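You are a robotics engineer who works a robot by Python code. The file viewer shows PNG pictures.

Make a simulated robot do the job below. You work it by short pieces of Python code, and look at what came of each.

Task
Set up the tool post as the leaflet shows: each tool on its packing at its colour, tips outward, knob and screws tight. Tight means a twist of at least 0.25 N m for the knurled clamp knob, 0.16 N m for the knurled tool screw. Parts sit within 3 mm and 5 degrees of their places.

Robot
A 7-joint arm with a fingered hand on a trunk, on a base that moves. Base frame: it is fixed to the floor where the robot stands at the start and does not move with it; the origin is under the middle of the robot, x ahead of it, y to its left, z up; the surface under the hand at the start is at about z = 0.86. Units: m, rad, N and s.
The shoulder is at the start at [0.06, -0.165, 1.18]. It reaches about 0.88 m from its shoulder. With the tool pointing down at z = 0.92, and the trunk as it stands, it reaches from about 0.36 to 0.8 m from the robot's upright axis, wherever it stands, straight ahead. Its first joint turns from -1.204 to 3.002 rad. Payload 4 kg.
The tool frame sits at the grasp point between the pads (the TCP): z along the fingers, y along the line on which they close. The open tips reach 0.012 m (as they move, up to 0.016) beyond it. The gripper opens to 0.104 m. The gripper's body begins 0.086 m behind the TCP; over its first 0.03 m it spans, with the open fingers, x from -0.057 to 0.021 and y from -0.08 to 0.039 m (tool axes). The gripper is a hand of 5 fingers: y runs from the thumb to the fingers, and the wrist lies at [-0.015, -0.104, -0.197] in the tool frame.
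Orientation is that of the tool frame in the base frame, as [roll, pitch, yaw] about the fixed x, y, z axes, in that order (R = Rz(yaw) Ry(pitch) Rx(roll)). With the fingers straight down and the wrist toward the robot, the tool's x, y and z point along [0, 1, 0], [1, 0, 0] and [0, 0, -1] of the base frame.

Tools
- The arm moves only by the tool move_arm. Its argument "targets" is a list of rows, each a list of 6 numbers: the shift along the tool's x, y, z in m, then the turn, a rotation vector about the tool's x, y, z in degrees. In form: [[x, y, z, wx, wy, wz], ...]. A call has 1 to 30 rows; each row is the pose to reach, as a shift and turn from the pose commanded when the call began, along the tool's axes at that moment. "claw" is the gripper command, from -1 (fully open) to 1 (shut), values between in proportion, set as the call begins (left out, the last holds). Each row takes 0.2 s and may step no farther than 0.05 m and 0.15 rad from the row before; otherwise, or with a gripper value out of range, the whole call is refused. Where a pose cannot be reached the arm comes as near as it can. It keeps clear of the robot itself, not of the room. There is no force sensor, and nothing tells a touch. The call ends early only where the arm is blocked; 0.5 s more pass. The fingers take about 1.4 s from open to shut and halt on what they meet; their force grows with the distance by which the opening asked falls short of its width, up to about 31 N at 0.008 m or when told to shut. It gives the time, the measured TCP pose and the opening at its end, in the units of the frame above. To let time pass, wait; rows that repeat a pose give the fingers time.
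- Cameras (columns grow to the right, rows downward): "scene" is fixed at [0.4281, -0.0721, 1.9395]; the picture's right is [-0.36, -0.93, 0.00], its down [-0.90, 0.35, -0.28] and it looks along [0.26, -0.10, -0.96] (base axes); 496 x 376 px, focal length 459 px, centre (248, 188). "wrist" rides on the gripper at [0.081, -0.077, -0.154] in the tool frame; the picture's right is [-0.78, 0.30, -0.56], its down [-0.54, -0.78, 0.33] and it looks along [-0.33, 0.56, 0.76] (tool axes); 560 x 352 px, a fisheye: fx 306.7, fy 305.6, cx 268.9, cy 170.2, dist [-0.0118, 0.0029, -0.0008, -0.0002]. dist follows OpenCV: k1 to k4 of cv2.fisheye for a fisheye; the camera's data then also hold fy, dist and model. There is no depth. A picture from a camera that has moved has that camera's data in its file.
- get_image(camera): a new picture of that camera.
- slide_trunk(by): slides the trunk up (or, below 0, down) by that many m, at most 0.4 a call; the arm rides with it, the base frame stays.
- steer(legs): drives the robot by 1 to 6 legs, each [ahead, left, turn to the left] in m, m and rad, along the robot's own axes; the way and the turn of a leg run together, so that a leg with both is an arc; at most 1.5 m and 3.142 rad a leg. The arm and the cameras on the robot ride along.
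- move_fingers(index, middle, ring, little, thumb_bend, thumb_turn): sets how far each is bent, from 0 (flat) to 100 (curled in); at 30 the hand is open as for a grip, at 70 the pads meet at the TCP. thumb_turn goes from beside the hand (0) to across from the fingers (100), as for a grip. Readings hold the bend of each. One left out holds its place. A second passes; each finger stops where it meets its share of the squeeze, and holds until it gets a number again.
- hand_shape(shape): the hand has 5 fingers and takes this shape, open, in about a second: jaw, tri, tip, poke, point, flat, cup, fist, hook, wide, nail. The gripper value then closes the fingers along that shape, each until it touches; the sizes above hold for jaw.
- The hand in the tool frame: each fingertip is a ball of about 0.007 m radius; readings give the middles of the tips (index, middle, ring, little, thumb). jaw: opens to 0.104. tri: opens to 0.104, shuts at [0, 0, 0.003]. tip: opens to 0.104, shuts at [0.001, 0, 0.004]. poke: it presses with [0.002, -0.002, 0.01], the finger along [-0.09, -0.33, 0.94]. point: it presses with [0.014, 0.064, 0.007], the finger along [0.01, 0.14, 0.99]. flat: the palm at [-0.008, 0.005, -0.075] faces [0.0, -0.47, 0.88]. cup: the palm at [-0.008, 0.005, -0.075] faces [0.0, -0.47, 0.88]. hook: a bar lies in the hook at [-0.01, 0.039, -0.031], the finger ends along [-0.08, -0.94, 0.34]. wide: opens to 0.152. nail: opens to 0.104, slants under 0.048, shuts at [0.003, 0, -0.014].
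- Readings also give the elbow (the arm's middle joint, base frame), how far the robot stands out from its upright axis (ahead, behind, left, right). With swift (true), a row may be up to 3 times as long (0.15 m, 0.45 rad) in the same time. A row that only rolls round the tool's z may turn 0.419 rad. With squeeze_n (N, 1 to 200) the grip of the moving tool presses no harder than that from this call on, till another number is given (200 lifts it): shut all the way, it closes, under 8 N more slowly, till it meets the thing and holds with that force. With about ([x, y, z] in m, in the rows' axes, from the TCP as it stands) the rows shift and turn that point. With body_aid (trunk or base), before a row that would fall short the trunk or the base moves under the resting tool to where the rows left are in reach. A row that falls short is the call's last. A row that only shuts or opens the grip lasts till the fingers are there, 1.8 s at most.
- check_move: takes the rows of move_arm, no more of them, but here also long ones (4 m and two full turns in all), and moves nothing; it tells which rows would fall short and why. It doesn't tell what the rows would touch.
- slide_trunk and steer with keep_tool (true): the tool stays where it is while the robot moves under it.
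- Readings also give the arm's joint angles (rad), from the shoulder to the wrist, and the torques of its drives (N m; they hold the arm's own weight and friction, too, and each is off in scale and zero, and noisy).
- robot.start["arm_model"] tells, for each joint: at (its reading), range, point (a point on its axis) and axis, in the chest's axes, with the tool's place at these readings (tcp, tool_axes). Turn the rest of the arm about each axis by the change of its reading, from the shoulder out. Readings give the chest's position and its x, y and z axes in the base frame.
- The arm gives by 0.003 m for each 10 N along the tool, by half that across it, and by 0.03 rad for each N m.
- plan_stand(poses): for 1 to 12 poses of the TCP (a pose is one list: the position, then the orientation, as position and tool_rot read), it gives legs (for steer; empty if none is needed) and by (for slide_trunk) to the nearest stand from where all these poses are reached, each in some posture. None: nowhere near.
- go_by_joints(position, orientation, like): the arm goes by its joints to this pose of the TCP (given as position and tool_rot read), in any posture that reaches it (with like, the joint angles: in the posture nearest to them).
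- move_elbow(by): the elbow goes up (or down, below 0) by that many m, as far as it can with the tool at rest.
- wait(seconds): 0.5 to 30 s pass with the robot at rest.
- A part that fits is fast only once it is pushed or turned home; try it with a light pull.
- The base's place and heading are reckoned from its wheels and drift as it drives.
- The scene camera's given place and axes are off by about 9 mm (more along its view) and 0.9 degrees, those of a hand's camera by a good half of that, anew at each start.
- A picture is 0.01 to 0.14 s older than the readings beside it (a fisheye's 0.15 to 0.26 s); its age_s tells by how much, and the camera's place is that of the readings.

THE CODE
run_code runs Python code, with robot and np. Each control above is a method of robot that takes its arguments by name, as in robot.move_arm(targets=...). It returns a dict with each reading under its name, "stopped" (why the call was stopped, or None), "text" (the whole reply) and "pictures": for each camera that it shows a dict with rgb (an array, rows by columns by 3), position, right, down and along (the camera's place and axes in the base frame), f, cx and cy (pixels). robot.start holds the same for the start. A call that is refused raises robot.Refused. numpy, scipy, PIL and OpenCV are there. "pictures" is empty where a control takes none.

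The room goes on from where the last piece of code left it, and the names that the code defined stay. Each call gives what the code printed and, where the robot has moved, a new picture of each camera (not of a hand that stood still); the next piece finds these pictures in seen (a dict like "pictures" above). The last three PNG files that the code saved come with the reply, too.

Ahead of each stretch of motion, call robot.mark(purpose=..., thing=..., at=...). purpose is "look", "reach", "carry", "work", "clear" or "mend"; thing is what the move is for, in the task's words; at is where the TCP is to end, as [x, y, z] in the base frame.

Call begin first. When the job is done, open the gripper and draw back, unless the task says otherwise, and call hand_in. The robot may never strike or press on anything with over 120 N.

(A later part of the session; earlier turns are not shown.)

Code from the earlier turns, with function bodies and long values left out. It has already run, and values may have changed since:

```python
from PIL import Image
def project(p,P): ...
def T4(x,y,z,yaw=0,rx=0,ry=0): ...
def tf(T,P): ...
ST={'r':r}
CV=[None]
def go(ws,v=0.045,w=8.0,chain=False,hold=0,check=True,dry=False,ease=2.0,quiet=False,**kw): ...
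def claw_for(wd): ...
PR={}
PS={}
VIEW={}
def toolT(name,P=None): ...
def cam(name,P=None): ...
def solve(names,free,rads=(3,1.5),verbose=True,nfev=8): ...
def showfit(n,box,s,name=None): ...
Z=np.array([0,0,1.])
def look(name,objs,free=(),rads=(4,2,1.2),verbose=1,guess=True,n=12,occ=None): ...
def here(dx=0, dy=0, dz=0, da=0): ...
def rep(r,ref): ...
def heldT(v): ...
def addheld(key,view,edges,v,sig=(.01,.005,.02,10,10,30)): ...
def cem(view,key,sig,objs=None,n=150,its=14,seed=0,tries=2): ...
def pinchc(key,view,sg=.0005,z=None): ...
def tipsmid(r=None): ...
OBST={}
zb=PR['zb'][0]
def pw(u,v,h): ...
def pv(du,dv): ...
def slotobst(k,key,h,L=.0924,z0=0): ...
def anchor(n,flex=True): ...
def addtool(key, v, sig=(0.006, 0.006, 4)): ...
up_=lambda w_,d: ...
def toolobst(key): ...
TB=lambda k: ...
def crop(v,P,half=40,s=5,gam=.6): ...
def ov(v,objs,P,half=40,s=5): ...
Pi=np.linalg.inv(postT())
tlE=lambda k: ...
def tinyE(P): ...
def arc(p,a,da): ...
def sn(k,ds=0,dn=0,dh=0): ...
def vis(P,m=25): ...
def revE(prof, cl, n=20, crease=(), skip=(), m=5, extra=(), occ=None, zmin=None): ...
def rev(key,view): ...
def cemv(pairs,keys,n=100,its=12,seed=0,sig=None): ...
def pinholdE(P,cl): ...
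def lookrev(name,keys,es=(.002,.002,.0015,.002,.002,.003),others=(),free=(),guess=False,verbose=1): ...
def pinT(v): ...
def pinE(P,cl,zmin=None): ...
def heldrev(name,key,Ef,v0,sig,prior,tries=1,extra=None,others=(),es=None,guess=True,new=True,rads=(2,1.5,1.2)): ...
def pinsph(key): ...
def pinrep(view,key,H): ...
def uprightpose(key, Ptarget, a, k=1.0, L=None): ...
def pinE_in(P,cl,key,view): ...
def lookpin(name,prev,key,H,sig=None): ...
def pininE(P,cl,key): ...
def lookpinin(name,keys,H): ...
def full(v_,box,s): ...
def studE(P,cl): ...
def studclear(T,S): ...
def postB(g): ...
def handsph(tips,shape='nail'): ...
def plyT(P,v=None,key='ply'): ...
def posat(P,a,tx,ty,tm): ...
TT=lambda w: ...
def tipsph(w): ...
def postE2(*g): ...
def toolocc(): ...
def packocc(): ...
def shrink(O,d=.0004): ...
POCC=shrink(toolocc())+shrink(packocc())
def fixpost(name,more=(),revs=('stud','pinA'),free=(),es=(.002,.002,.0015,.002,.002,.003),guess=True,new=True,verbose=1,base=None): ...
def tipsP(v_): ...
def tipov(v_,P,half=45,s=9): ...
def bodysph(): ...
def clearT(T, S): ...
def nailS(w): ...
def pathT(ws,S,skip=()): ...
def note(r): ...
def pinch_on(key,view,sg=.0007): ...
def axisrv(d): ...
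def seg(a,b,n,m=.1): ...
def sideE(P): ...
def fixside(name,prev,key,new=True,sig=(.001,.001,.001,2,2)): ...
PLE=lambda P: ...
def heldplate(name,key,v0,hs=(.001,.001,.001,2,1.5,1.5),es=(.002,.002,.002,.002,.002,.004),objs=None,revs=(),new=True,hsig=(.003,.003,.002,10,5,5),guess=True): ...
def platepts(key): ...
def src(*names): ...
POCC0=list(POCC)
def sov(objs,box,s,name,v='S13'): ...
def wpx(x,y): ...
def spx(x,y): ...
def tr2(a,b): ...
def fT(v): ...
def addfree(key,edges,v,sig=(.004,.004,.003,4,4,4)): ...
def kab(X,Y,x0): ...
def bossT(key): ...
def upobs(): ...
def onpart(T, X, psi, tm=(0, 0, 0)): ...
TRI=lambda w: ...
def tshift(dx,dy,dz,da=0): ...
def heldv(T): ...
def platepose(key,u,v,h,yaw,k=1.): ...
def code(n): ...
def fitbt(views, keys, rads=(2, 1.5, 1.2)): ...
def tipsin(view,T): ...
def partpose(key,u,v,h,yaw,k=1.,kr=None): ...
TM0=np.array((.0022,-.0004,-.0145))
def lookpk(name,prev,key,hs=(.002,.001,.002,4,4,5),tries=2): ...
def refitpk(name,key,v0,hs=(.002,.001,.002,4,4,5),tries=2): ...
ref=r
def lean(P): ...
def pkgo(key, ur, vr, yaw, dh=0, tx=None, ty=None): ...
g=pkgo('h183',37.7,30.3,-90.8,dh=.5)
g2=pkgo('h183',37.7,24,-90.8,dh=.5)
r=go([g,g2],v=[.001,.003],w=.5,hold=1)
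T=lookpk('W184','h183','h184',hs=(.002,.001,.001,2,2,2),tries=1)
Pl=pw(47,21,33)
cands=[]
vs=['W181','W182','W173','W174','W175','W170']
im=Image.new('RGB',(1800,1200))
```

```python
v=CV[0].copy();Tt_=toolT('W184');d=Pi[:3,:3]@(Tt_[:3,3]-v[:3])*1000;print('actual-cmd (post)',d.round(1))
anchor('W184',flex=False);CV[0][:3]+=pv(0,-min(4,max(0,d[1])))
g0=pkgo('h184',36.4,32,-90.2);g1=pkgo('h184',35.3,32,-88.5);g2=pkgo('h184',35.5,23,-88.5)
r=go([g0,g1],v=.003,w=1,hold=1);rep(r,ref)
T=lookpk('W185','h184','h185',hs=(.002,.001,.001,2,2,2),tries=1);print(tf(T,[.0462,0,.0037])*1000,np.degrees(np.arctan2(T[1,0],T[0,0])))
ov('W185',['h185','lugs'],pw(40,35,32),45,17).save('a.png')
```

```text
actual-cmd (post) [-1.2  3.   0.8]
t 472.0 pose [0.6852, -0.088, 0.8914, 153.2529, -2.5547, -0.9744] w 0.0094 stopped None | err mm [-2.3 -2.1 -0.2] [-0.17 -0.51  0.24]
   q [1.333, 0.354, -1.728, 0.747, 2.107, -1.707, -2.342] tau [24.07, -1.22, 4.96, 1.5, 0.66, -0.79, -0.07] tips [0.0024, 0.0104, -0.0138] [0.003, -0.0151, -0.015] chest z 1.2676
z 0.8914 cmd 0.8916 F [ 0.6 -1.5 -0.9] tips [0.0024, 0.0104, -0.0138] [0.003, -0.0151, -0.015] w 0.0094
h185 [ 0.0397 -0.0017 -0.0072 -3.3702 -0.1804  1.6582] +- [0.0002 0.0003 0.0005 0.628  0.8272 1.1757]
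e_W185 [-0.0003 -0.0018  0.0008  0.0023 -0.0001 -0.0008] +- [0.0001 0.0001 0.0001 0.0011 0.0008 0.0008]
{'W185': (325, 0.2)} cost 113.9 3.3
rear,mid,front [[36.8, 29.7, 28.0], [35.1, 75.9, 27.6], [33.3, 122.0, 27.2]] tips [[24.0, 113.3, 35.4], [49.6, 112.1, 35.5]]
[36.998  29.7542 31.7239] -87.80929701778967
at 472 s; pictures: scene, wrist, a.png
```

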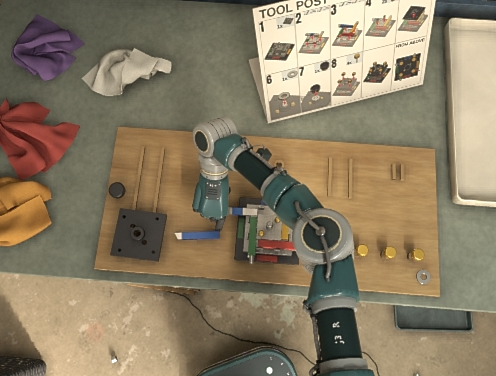

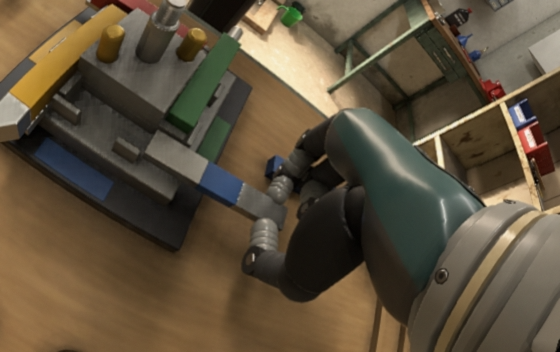

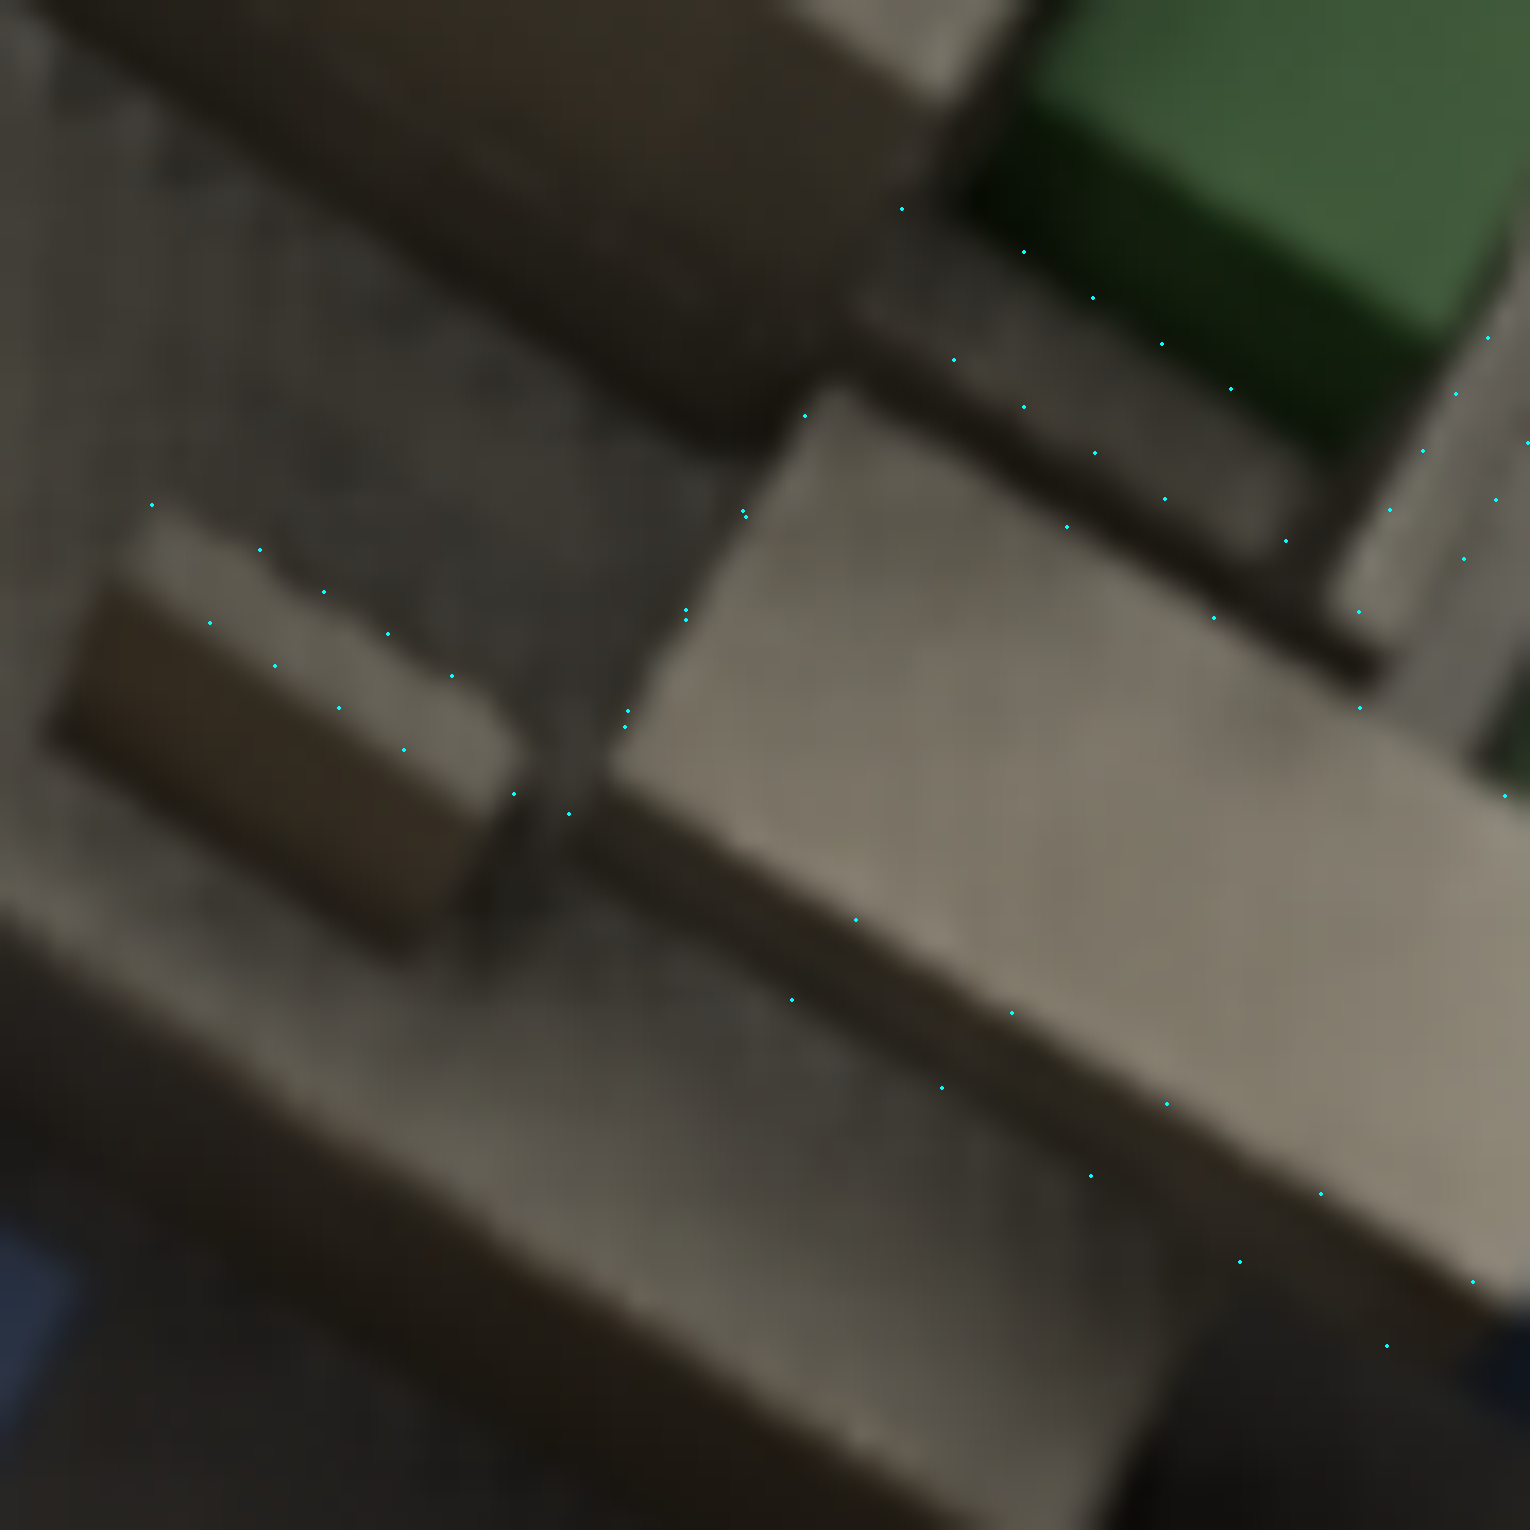

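```python
v=CV[0];ref=ST['r']
r=go([(v[:3]+pv(.2,-7),v[3],v[4],v[5])],v=.0025,hold=1);rep(r,ref)
T=lookpk('W186','h185','h186',hs=(.002,.001,.001,2,2,2),tries=1);print(tf(T,[.0462,0,.0037])*1000,np.degrees(np.arctan2(T[1,0],T[0,0])))
ov('W186',['h186','lugs'],pw(40,35,32),45,17).save('a.png')
```

```text
t 473.4 pose [0.6817, -0.0924, 0.8927, 153.8775, -1.5234, -1.2034] w 0.0095 stopped None | err mm [-3.  -0.1  1.1] [0.46 0.52 0.01]
   q [1.34, 0.387, -1.726, 0.801, 2.093, -1.691, -2.335] tau [24.88, -0.57, 5.24, 1.39, 0.56, -0.81, -0.09] tips [0.0027, 0.0102, -0.0131] [0.0038, -0.0135, -0.0139] chest z 1.2676
z 0.8927 cmd 0.8916 F [-0.7  0.7 -1.1] tips [0.0027, 0.0102, -0.0131] [0.0038, -0.0135, -0.0139] w 0.0095
h186 [ 0.039  -0.0012 -0.0064 -3.1118  0.9444  1.1618] +- [0.0002 0.0003 0.0005 0.6406 0.8405 1.1958]
e_W186 [ 0.0003 -0.0009  0.0002  0.0003  0.0002 -0.0016] +- [0.0001 0.0001 0.0001 0.0011 0.0008 0.0008]
{'W186': (321, 0.2)} cost 118.1 1.2
rear,mid,front [[37.2, 24.2, 27.7], [35.2, 70.4, 27.9], [33.3, 116.5, 28.0]] tips [[24.4, 106.6, 35.7], [48.1, 105.2, 35.8]]
[37.2144 24.185  31.4428] -87.57574525332214
at 473 s; pictures: scene, wrist, a.png
```

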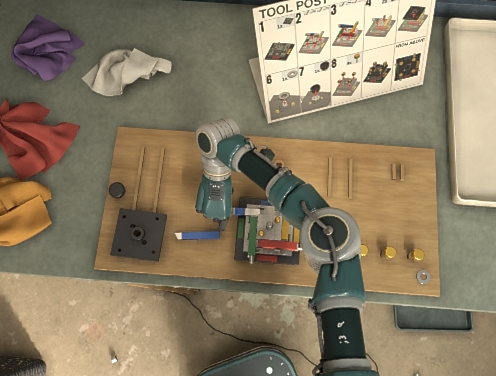

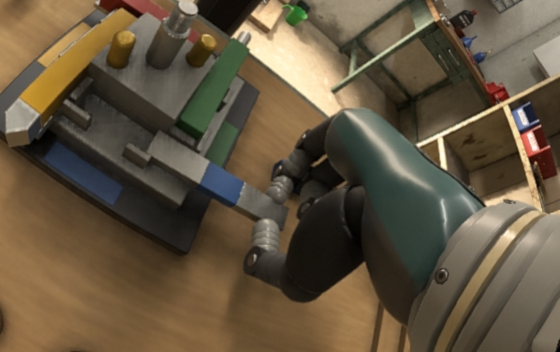

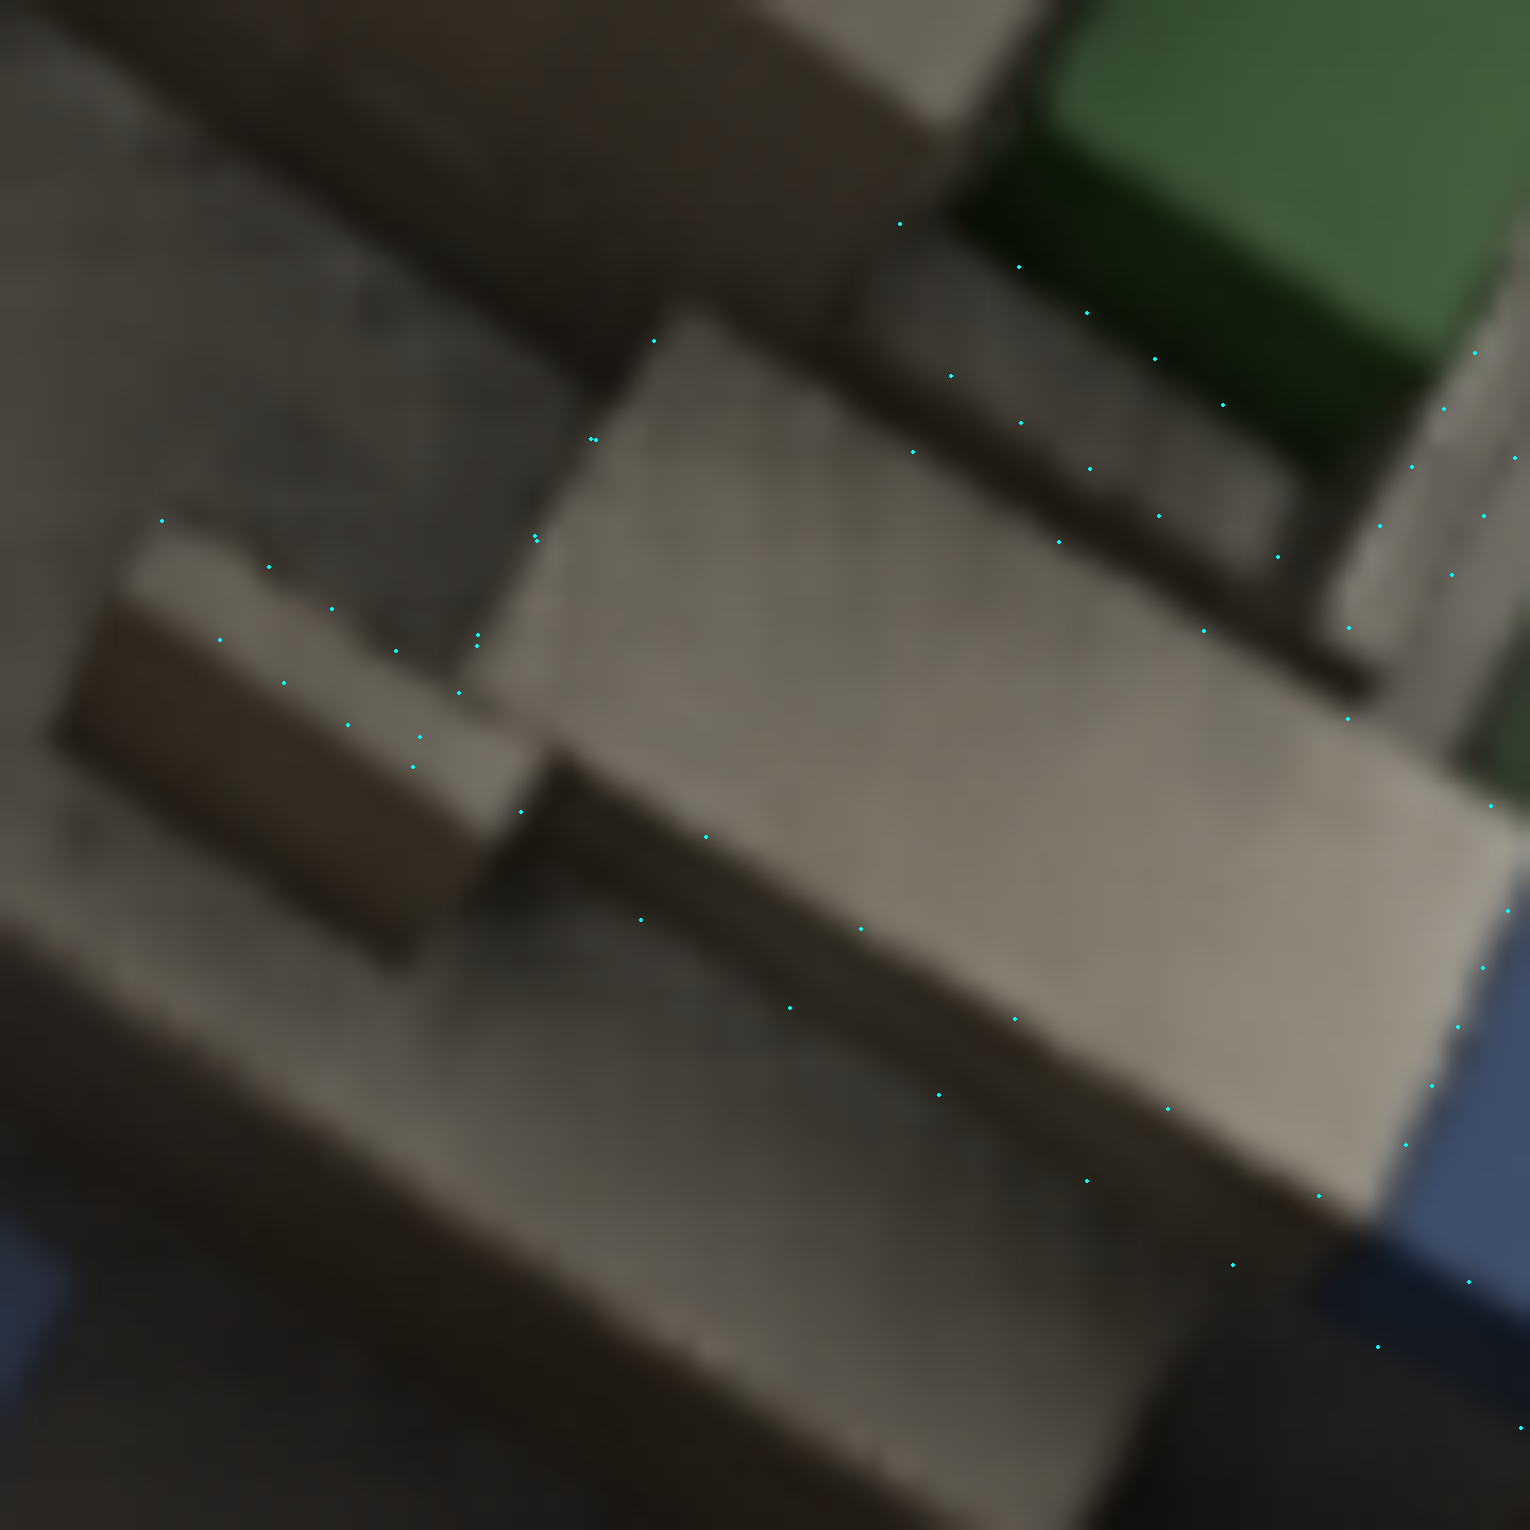

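```python
anchor('W186',flex=False)
ws=[pkgo('h186',36.8,21,-89.8,dh=.3),pkgo('h186',35.9,5,-91,dh=.8),pkgo('h186',35.7,-15.5,-91.2,dh=1.2)]
r=go(ws,v=[.002,.006,.006],w=1.5,hold=1);rep(r,ref)
T=lookpk('W187','h186','h187',hs=(.002,.001,.001,2,2,2),tries=1);print(tf(T,[.0462,0,.0037])*1000,np.degrees(np.arctan2(T[1,0],T[0,0])))
ov('W187',['h187','lugs'],pw(40,15,32),70,11).save('a.png')
```

```text
t 476.4 pose [0.6703, -0.131, 0.8947, 150.5589, -1.5806, -1.4899] w 0.0096 stopped None | err mm [-1.2 -0.2  1.6] [ 0.15  0.03 -0.23]
   q [1.353, 0.513, -1.747, 0.915, 2.119, -1.653, -2.309] tau [23.99, -0.36, 5.86, 0.33, 0.36, -0.34, -0.16] tips [0.0027, 0.0102, -0.0131] [0.002, -0.0135, -0.0147] chest z 1.2672
z 0.8947 cmd 0.8931 F [-3.   0.9  0. ] tips [0.0027, 0.0102, -0.0131] [0.002, -0.0135, -0.0147] w 0.0096
h187 [ 0.0384 -0.0015 -0.0054 -3.5306  1.6334 -1.2358] +- [0.0002 0.0003 0.0005 0.6444 0.8847 1.2556]
e_W187 [ 0.0007 -0.0005  0.0007  0.0021 -0.0011  0.0023] +- [0.0001 0.0001 0.0001 0.0011 0.0008 0.0007]
{'W187': (321, 0.2)} cost 107.6 3.4
rear,mid,front [[36.6, -15.8, 26.7], [37.0, 30.4, 29.0], [37.3, 76.5, 31.2]] tips [[27.9, 66.6, 37.9], [51.6, 65.6, 38.8]]
[ 36.5695 -15.9356  30.4153] -90.45675534089824
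at 476 s; pictures: scene, wrist, a.png
```

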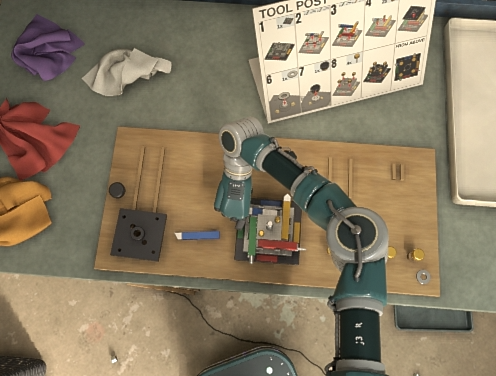

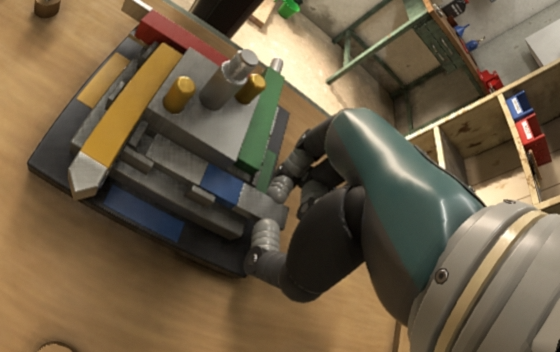

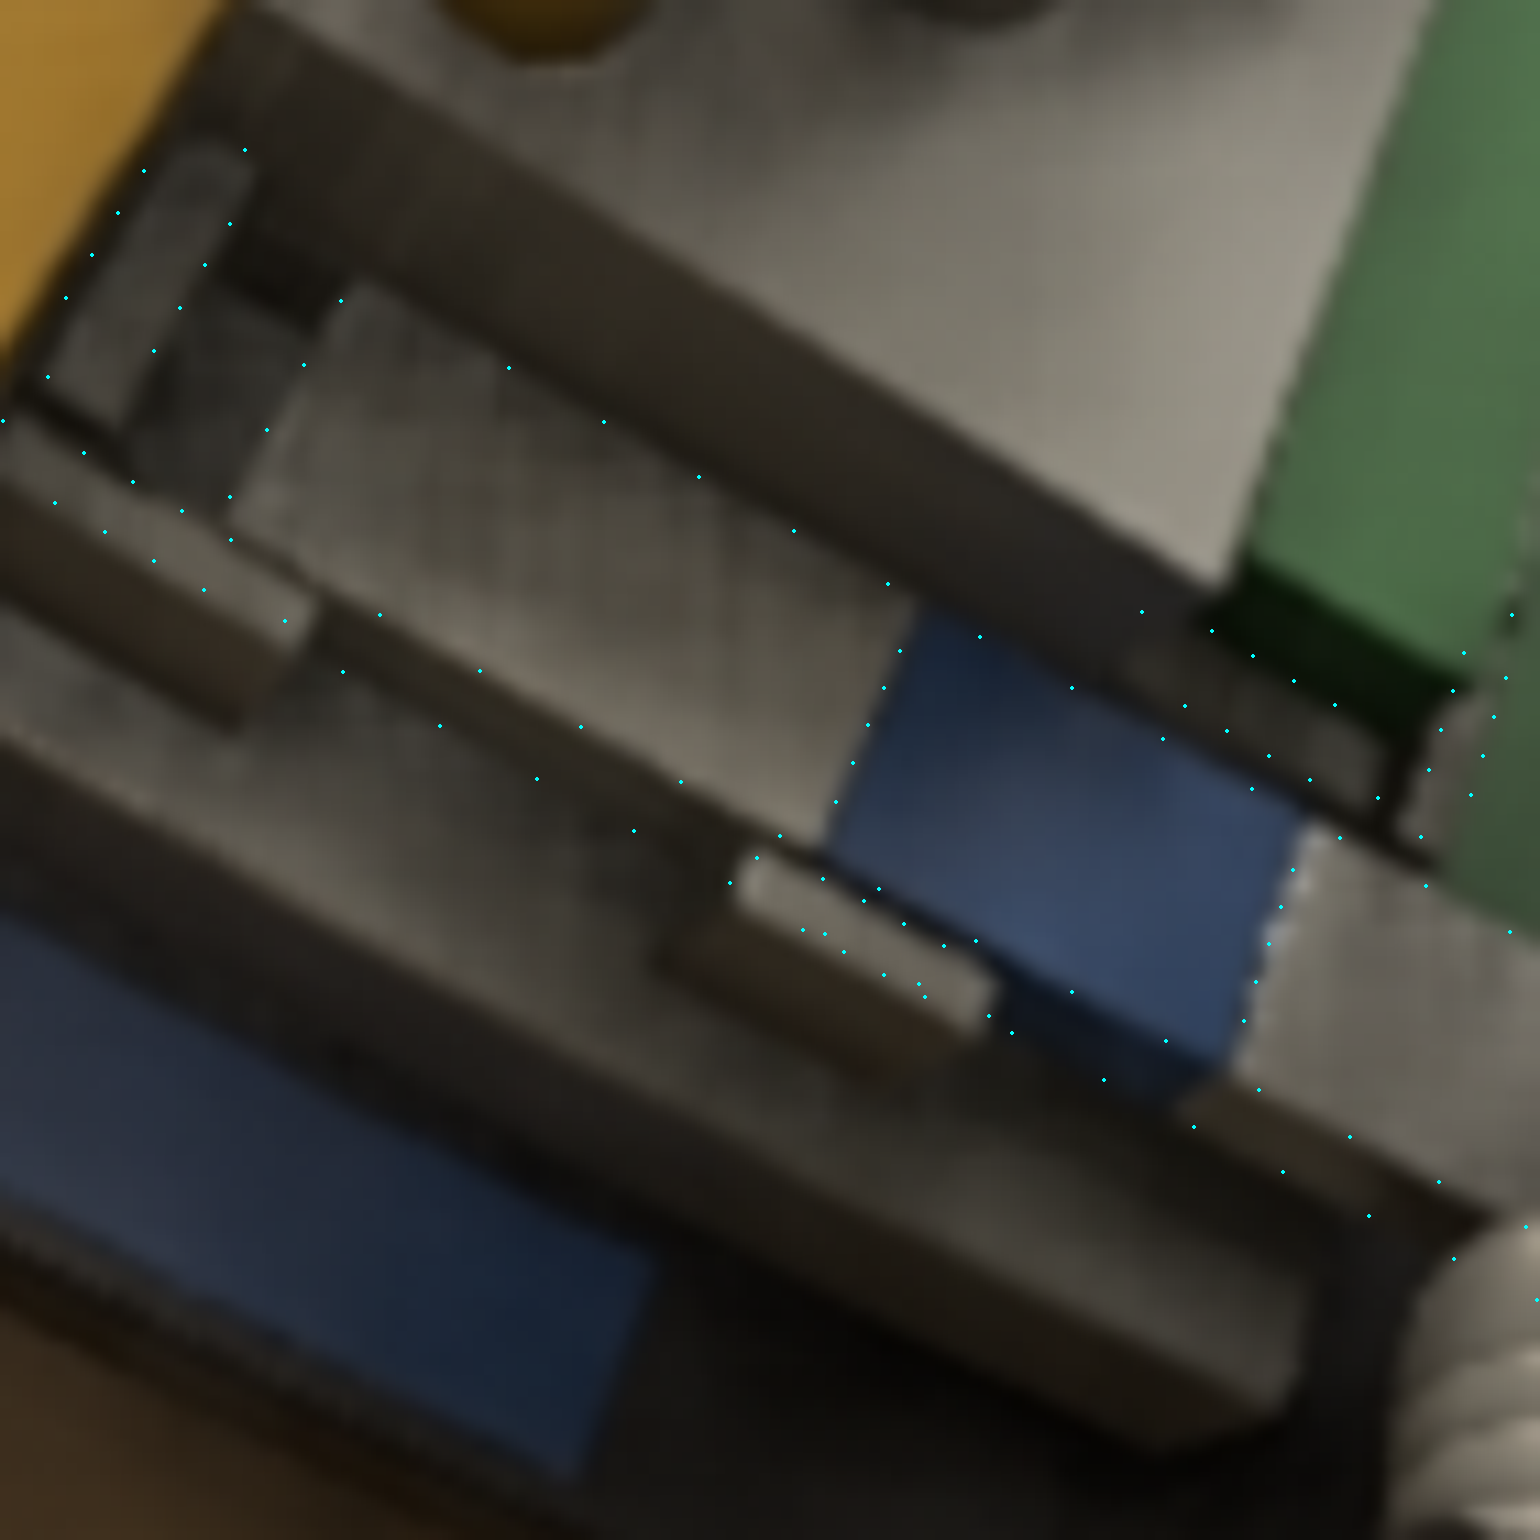

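```python
anchor('W187',flex=False);v=CV[0];ref=ST['r']
r=go([(v[:3]+pv(-.2,-8.3)-Z*.0015,v[3]+.5,v[4],v[5])],v=.003,hold=1);rep(r,ref)
T=lookpk('W188','h187','h188',hs=(.002,.001,.001,2,2,2),tries=1);print(tf(T,[.0462,0,.0037])*1000,np.degrees(np.arctan2(T[1,0],T[0,0])))
ov('W188',['h188','lugs'],pw(40,15,32),70,11).save('a.png')
```

```text
t 477.6 pose [0.6673, -0.1368, 0.8933, 150.6146, -1.5233, -1.4326] w 0.0096 stopped None | err mm [0.1 2.1 0.7] [-0.68  0.02  0.04]
   q [1.349, 0.529, -1.744, 0.922, 2.114, -1.655, -2.318] tau [24.7, 1.3, 5.19, -1.37, -0.27, -0.61, -0.13] tips [0.0028, 0.0118, -0.013] [0.002, -0.0135, -0.0147] chest z 1.2676
z 0.8933 cmd 0.8926 F [-0.9  3.7 -1. ] tips [0.0028, 0.0118, -0.013] [0.002, -0.0135, -0.0147] w 0.0096
h188 [ 0.0382 -0.0013 -0.0063 -3.5379  1.7544 -0.0894] +- [0.0002 0.0004 0.0005 0.6481 0.9318 1.2029]
e_W188 [ 0.      0.0001 -0.0004  0.0021 -0.0006 -0.    ] +- [0.0001 0.0001 0.0001 0.0011 0.0009 0.0007]
{'W188': (325, 0.22)} cost 118.9 1.2
rear,mid,front [[36.7, -21.1, 27.1], [37.0, 25.0, 28.6], [37.4, 71.2, 30.0]] tips [[26.6, 61.1, 36.6], [51.9, 60.1, 37.6]]
[ 36.6844 -21.2588  30.8455] -90.42582008745906
at 478 s; pictures: scene, wrist, a.png
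```

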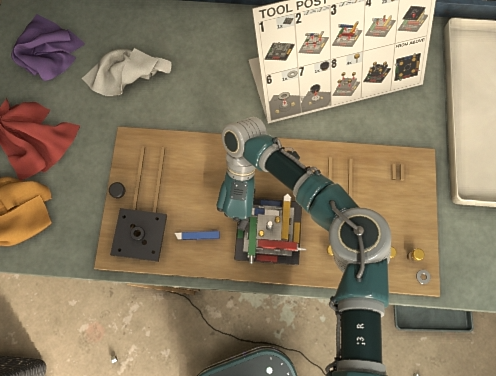

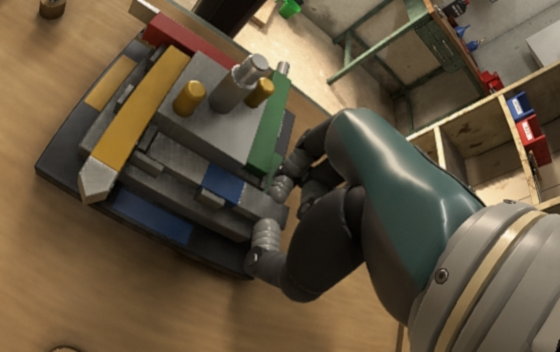

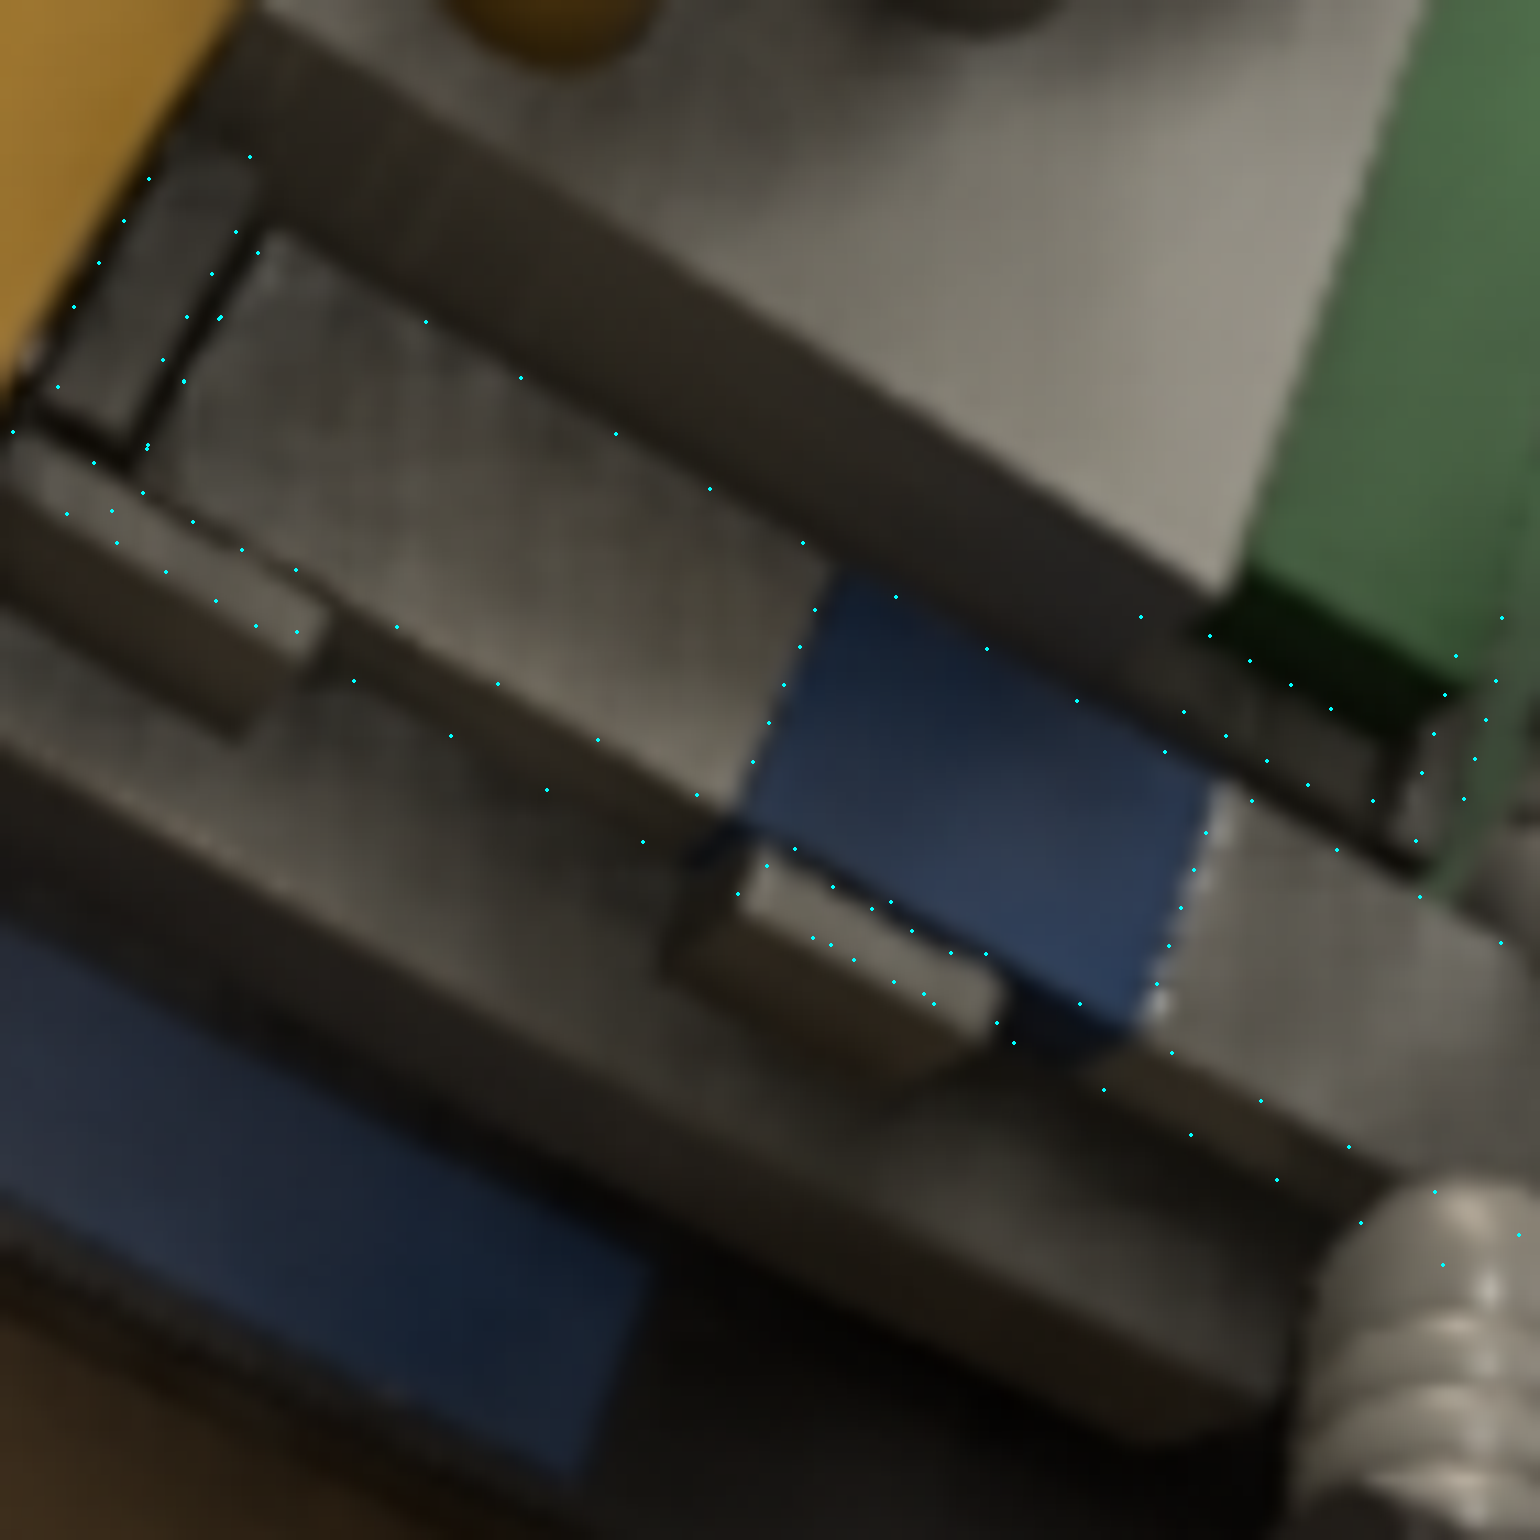

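```python
PR['bp_in'][:]=[.0248,.0368,-.4];OBST['bp']=slotobst('b','bp_in',.0074);POCC[:]=POCC0[:3]+POCC0[4:]
v=CV[0];w0=(v[:3]+pv(0,1.5)-Z*.0005,v[3],v[4],v[5])
r=go([w0],v=.002,hold=2,claw=claw_for(.022),squeeze_n=200)
Tb=T4(*PR['bt6'][:2],zb,PR['bt6'][2]+180);psiT=PR['bt6'][2]+90;print(psiT)
wh=posat(tf(Tb,[-.024,0,.0088+.010]),psiT,0,0,TM0)
robot.mark(purpose='mend',thing='blue tool (back onto its packing)',at=[float(x) for x in wh[0]-Z*.01])
ws=[(w0[0]+Z*.012+pv(0,6),v[3],0,0),(w0[0]+Z*.015+pv(-10,45),v[3]+2,0,0),up_(wh,.016),wh]
pathT(ws,nailS(.024))
r=go(ws,v=[.008,.025,.03,.01],hold=1,claw=claw_for(.027));ref=r
look('W189',[]);fixpost('W189',new=False,revs=(),more=['bp_in'],verbose=0)
addtool('bt7',PR['bt6'].copy());print(cem('W189','bt7',(.003,.003,4)));PS['bt7']=(PR['bt7'].copy(),PS['bt7'][1]);VIEW['W189']['objs'].append('bt7');solve(['W189'],['bt7'],(2,1.5,1.2))
Tb=T4(*PR['bt7'][:2],zb,PR['bt7'][2]+180);print(tipsin('W189',Tb))
showfit('W189',(0,40,340,300),5,'a.png')
```

```text
t 479.1 pose [0.6667, -0.139, 0.8926, 151.6417, -1.6381, -1.0315] w 0.0222 stopped None | err mm [-1.2 -1.5  0.5] [ 0.34 -0.09  0.44]
   q [1.351, 0.52, -1.747, 0.911, 2.105, -1.669, -2.33] tau [23.13, -0.19, 5.39, 1.32, 0.49, -0.67, -0.14] tips [0.0021, 0.0195, -0.0131] [0.0012, -0.019, -0.0153] chest z 1.2676
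156.73301487076407
{'post': (2.8, 0.0, 15), 'bp': (3.6, 0.0, 0), 'bt': (5.8, 0.98, 15), 'gt': (8.0, 0.0, 4), 'gp': (9.0, 0.0, 0), 'board': (10.9, 0.98, 15)}
t 482.3 pose [0.6632, 0.0029, 0.8756, 156.6689, 0.0233, -0.1146] w 0.0263 stopped None | err mm [-0.7 -0.3  1.8] [-0.06  0.02 -0.11]
   q [1.321, 0.244, -1.754, 0.871, 2.084, -1.587, -2.189] tau [23.54, -1.74, 5.31, 1.38, 0.49, -0.63, -0.16] tips [0.0013, 0.0203, -0.0128] [0.0022, -0.0218, -0.0148] chest z 1.2683
(np.float64(40.736287895763994), array([ 0.6543, -0.0213, 70.9345]))
bt7 [ 0.6542 -0.0211 71.3945] +- [0.0002 0.0002 0.1793]
e_W189 [ 0.0003  0.0026  0.0008  0.0003  0.0001 -0.0009] +- [0.0002 0.0001 0.0003 0.0017 0.0017 0.0014]
{'W189': (144, 0.17)} cost 42.8 3.5
[[-28.6 -18.8  19. ]
 [-24.3  23.1  21. ]]
at 482 s; pictures: scene, wrist, a.png
```

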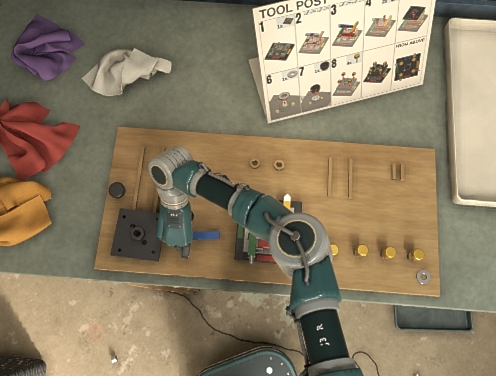

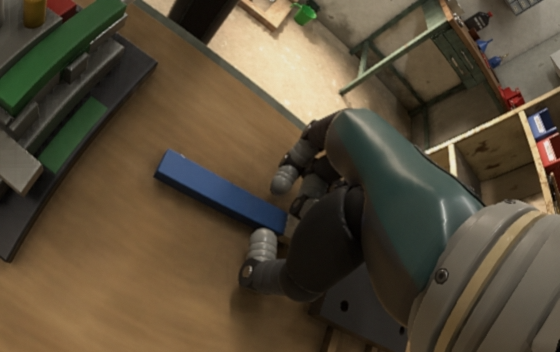

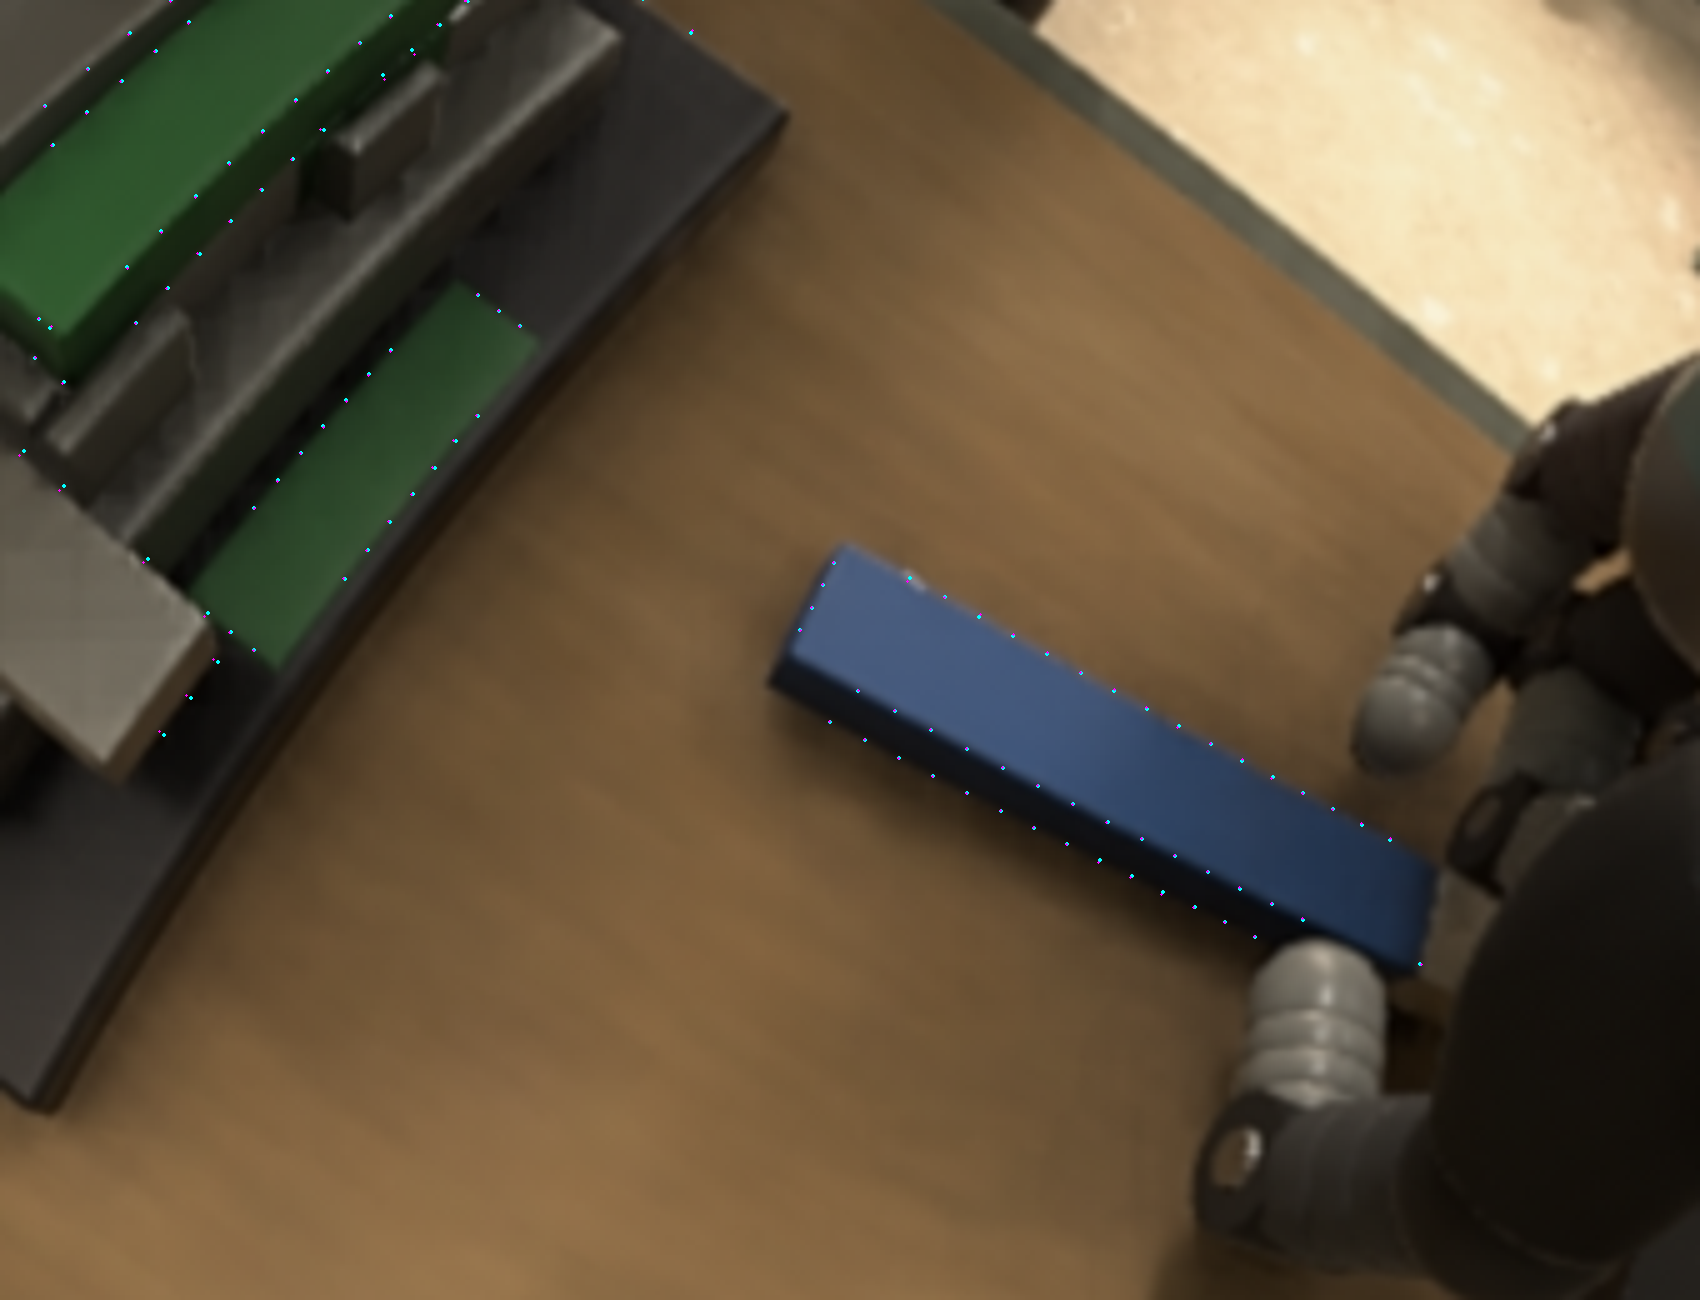

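```python
for k_ in('h78','h81','h86','h89','h95','h99','h102','h112','h115'): print(k_,PR[k_].round(4))
OBST['bt']=toolobst('bt7');anchor('W189',flex=False);psiT=PR['bt7'][2]+90
wg=posat(tf(Tb,[-.0212,0,.0088]),psiT,0,0,np.array((.003,-.001,-.0143)))
r=go([up_(wg,.005),wg],v=.004,w=4,hold=1);rep(r,ref)
look('W190',[]);fixpost('W190',new=False,revs=(),more=['bt7'],verbose=0);print(tipsin('W190',Tb))
```

```text
h78 [ 0.0203 -0.0008 -0.0057  3.2891 -0.0947 -5.9915]
h81 [ 0.0203 -0.0019 -0.0051  1.0956  1.155  -4.7139]
h86 [ 0.021  -0.0005 -0.0012 -4.2914  1.5846 -6.0983]
h89 [ 0.0202  0.0016 -0.0003  2.6943  3.5865 -5.5359]
h95 [  0.0169   0.0051   0.0097   0.204   -1.3252 -23.6074]
h99 [ 0.0101  0.0039 -0.0008  5.7776 -0.7368 -6.6861]
h102 [ 0.0101  0.0039 -0.0008  5.2829 -1.3428 -4.2743]
h112 [ 0.0196  0.0019 -0.0044  6.525  -0.7604 -6.628 ]
h115 [ 0.0204 -0.0008 -0.0072  0.3214  1.811   1.2245]
t 483.6 pose [0.6598, 0.0033, 0.865, 161.4237, 0.2631, -0.3438] w 0.0264 stopped None | err mm [-1.2  1.2  1. ] [ 0.03  0.26 -0.34]
   q [1.307, 0.222, -1.763, 0.846, 2.054, -1.606, -2.262] tau [22.73, -1.18, 4.56, 1.01, 0.31, -0.64, -0.12] tips [0.0018, 0.0199, -0.0142] [0.0022, -0.0218, -0.0148] chest z 1.2683
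z 0.865 cmd 0.864 F [0.3 0.9 1.6] tips [0.0018, 0.0199, -0.0142] [0.0022, -0.0218, -0.0148] w 0.0264
[[-24.6 -20.4   9.5]
 [-24.2  21.3  10.2]]
at 484 s; pictures: scene, wrist
```

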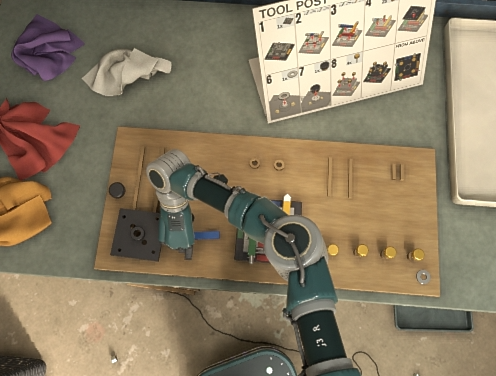

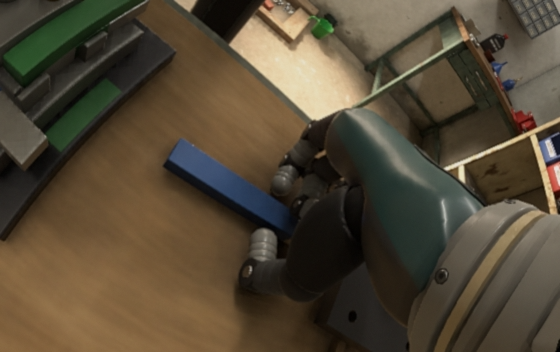

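```python
r=go([here(dz=-.001,dx=.0005)],hold=3,claw=1,squeeze_n=26);rep(r,ref)
r=go([here(dz=.008),here(dz=.028)],v=[.004,.010]);rep(r,ref)
OBST.pop('bt');tm_=tipsmid();print(tm_)
def lookbt(name,prev,key,hs=(.002,.001,.0015,3,3,4),tries=2,more=()):
    look(name,[]);fixpost(name,new=False,revs=('stud','pinB'),more=more,verbose=0);V=VIEW[name];ob=list(V['objs'])
    addheld(key,name,tlE('b'),np.array(PR[prev] if isinstance(prev,str) else prev),(.01,.005,.02,10,10,30));V['held']=(key,TB('b'));V['extra']=[pinchc(key,name,.0008)]
    cem(name,key,hs,n=90,its=12,tries=tries);V['objs']=ob+[key];solve([name],[key],(2.5,1.5,1.2))
    T=Pi@toolT(name)@heldT(PR[key]);print('rear,mid,front',(tf(T,[[.046,0,0],[0,0,0],[-.042,0,0]])*1000).round(1).tolist(),'tips',tipsP(name).tolist());return T
T=lookbt('W191',[tm_[0]+.0225,tm_[1],tm_[2]+.0095,0,0,-6],'h191',hs=(.003,.001,.002,4,4,6))
showfit('W191',(60,80,340,300),6,'a.png')
```

```text
t 485.3 pose [0.6602, 0.0026, 0.8647, 161.8252, 0.0913, -0.4011] w 0.0108 stopped None | err mm [-0.6  0.9  1.7] [ 0.43  0.09 -0.4 ]
   q [1.306, 0.222, -1.761, 0.843, 2.051, -1.611, -2.274] tau [19.36, -0.25, 3.33, 1.84, -0.04, -0.53, -0.09] tips [0.0044, 0.0106, -0.0145] [0.0034, -0.0161, -0.0146] chest z 1.2676
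z 0.8647 cmd 0.863 F [2.1 1.4 7. ] tips [0.0044, 0.0106, -0.0145] [0.0034, -0.0161, -0.0146] w 0.0108
t 486.8 pose [0.6615, 0.0005, 0.8886, 161.195, -0.0913, 0.3438] w 0.0079 stopped None | err mm [ 0.7 -1.2 -2.4] [-0.2  -0.09  0.34]
   q [1.339, 0.243, -1.74, 0.89, 2.054, -1.644, -2.22] tau [25.14, -1.41, 5.75, 1.83, 0.6, -0.87, -0.09] tips [0.0047, 0.0111, -0.0133] [0.0031, -0.015, -0.0149] chest z 1.2681
z 0.8886 cmd 0.891 F [ 0.2  0.4 -2.7] tips [0.0047, 0.0111, -0.0133] [0.0031, -0.015, -0.0149] w 0.0079
[ 0.0039 -0.0019 -0.0141]
h191 [ 0.0259  0.0005 -0.0022  0.3841  1.5932  0.1876] +- [0.0006 0.0006 0.0012 1.4225 0.6402 2.6773]
e_W191 [ 0.0009  0.0015 -0.0001  0.0003 -0.0005  0.001 ] +- [0.0002 0.0001 0.0003 0.0015 0.0017 0.0014]
{'W191': (169, 0.16)} cost 45.6 1.9
rear,mid,front [[-19.0, 114.2, 20.6], [-24.0, 159.9, 20.1], [-28.6, 201.6, 19.6]] tips [[-37.0, 179.8, 31.1], [-11.3, 184.5, 32.6]]
at 487 s; pictures: scene, wrist, a.png
```

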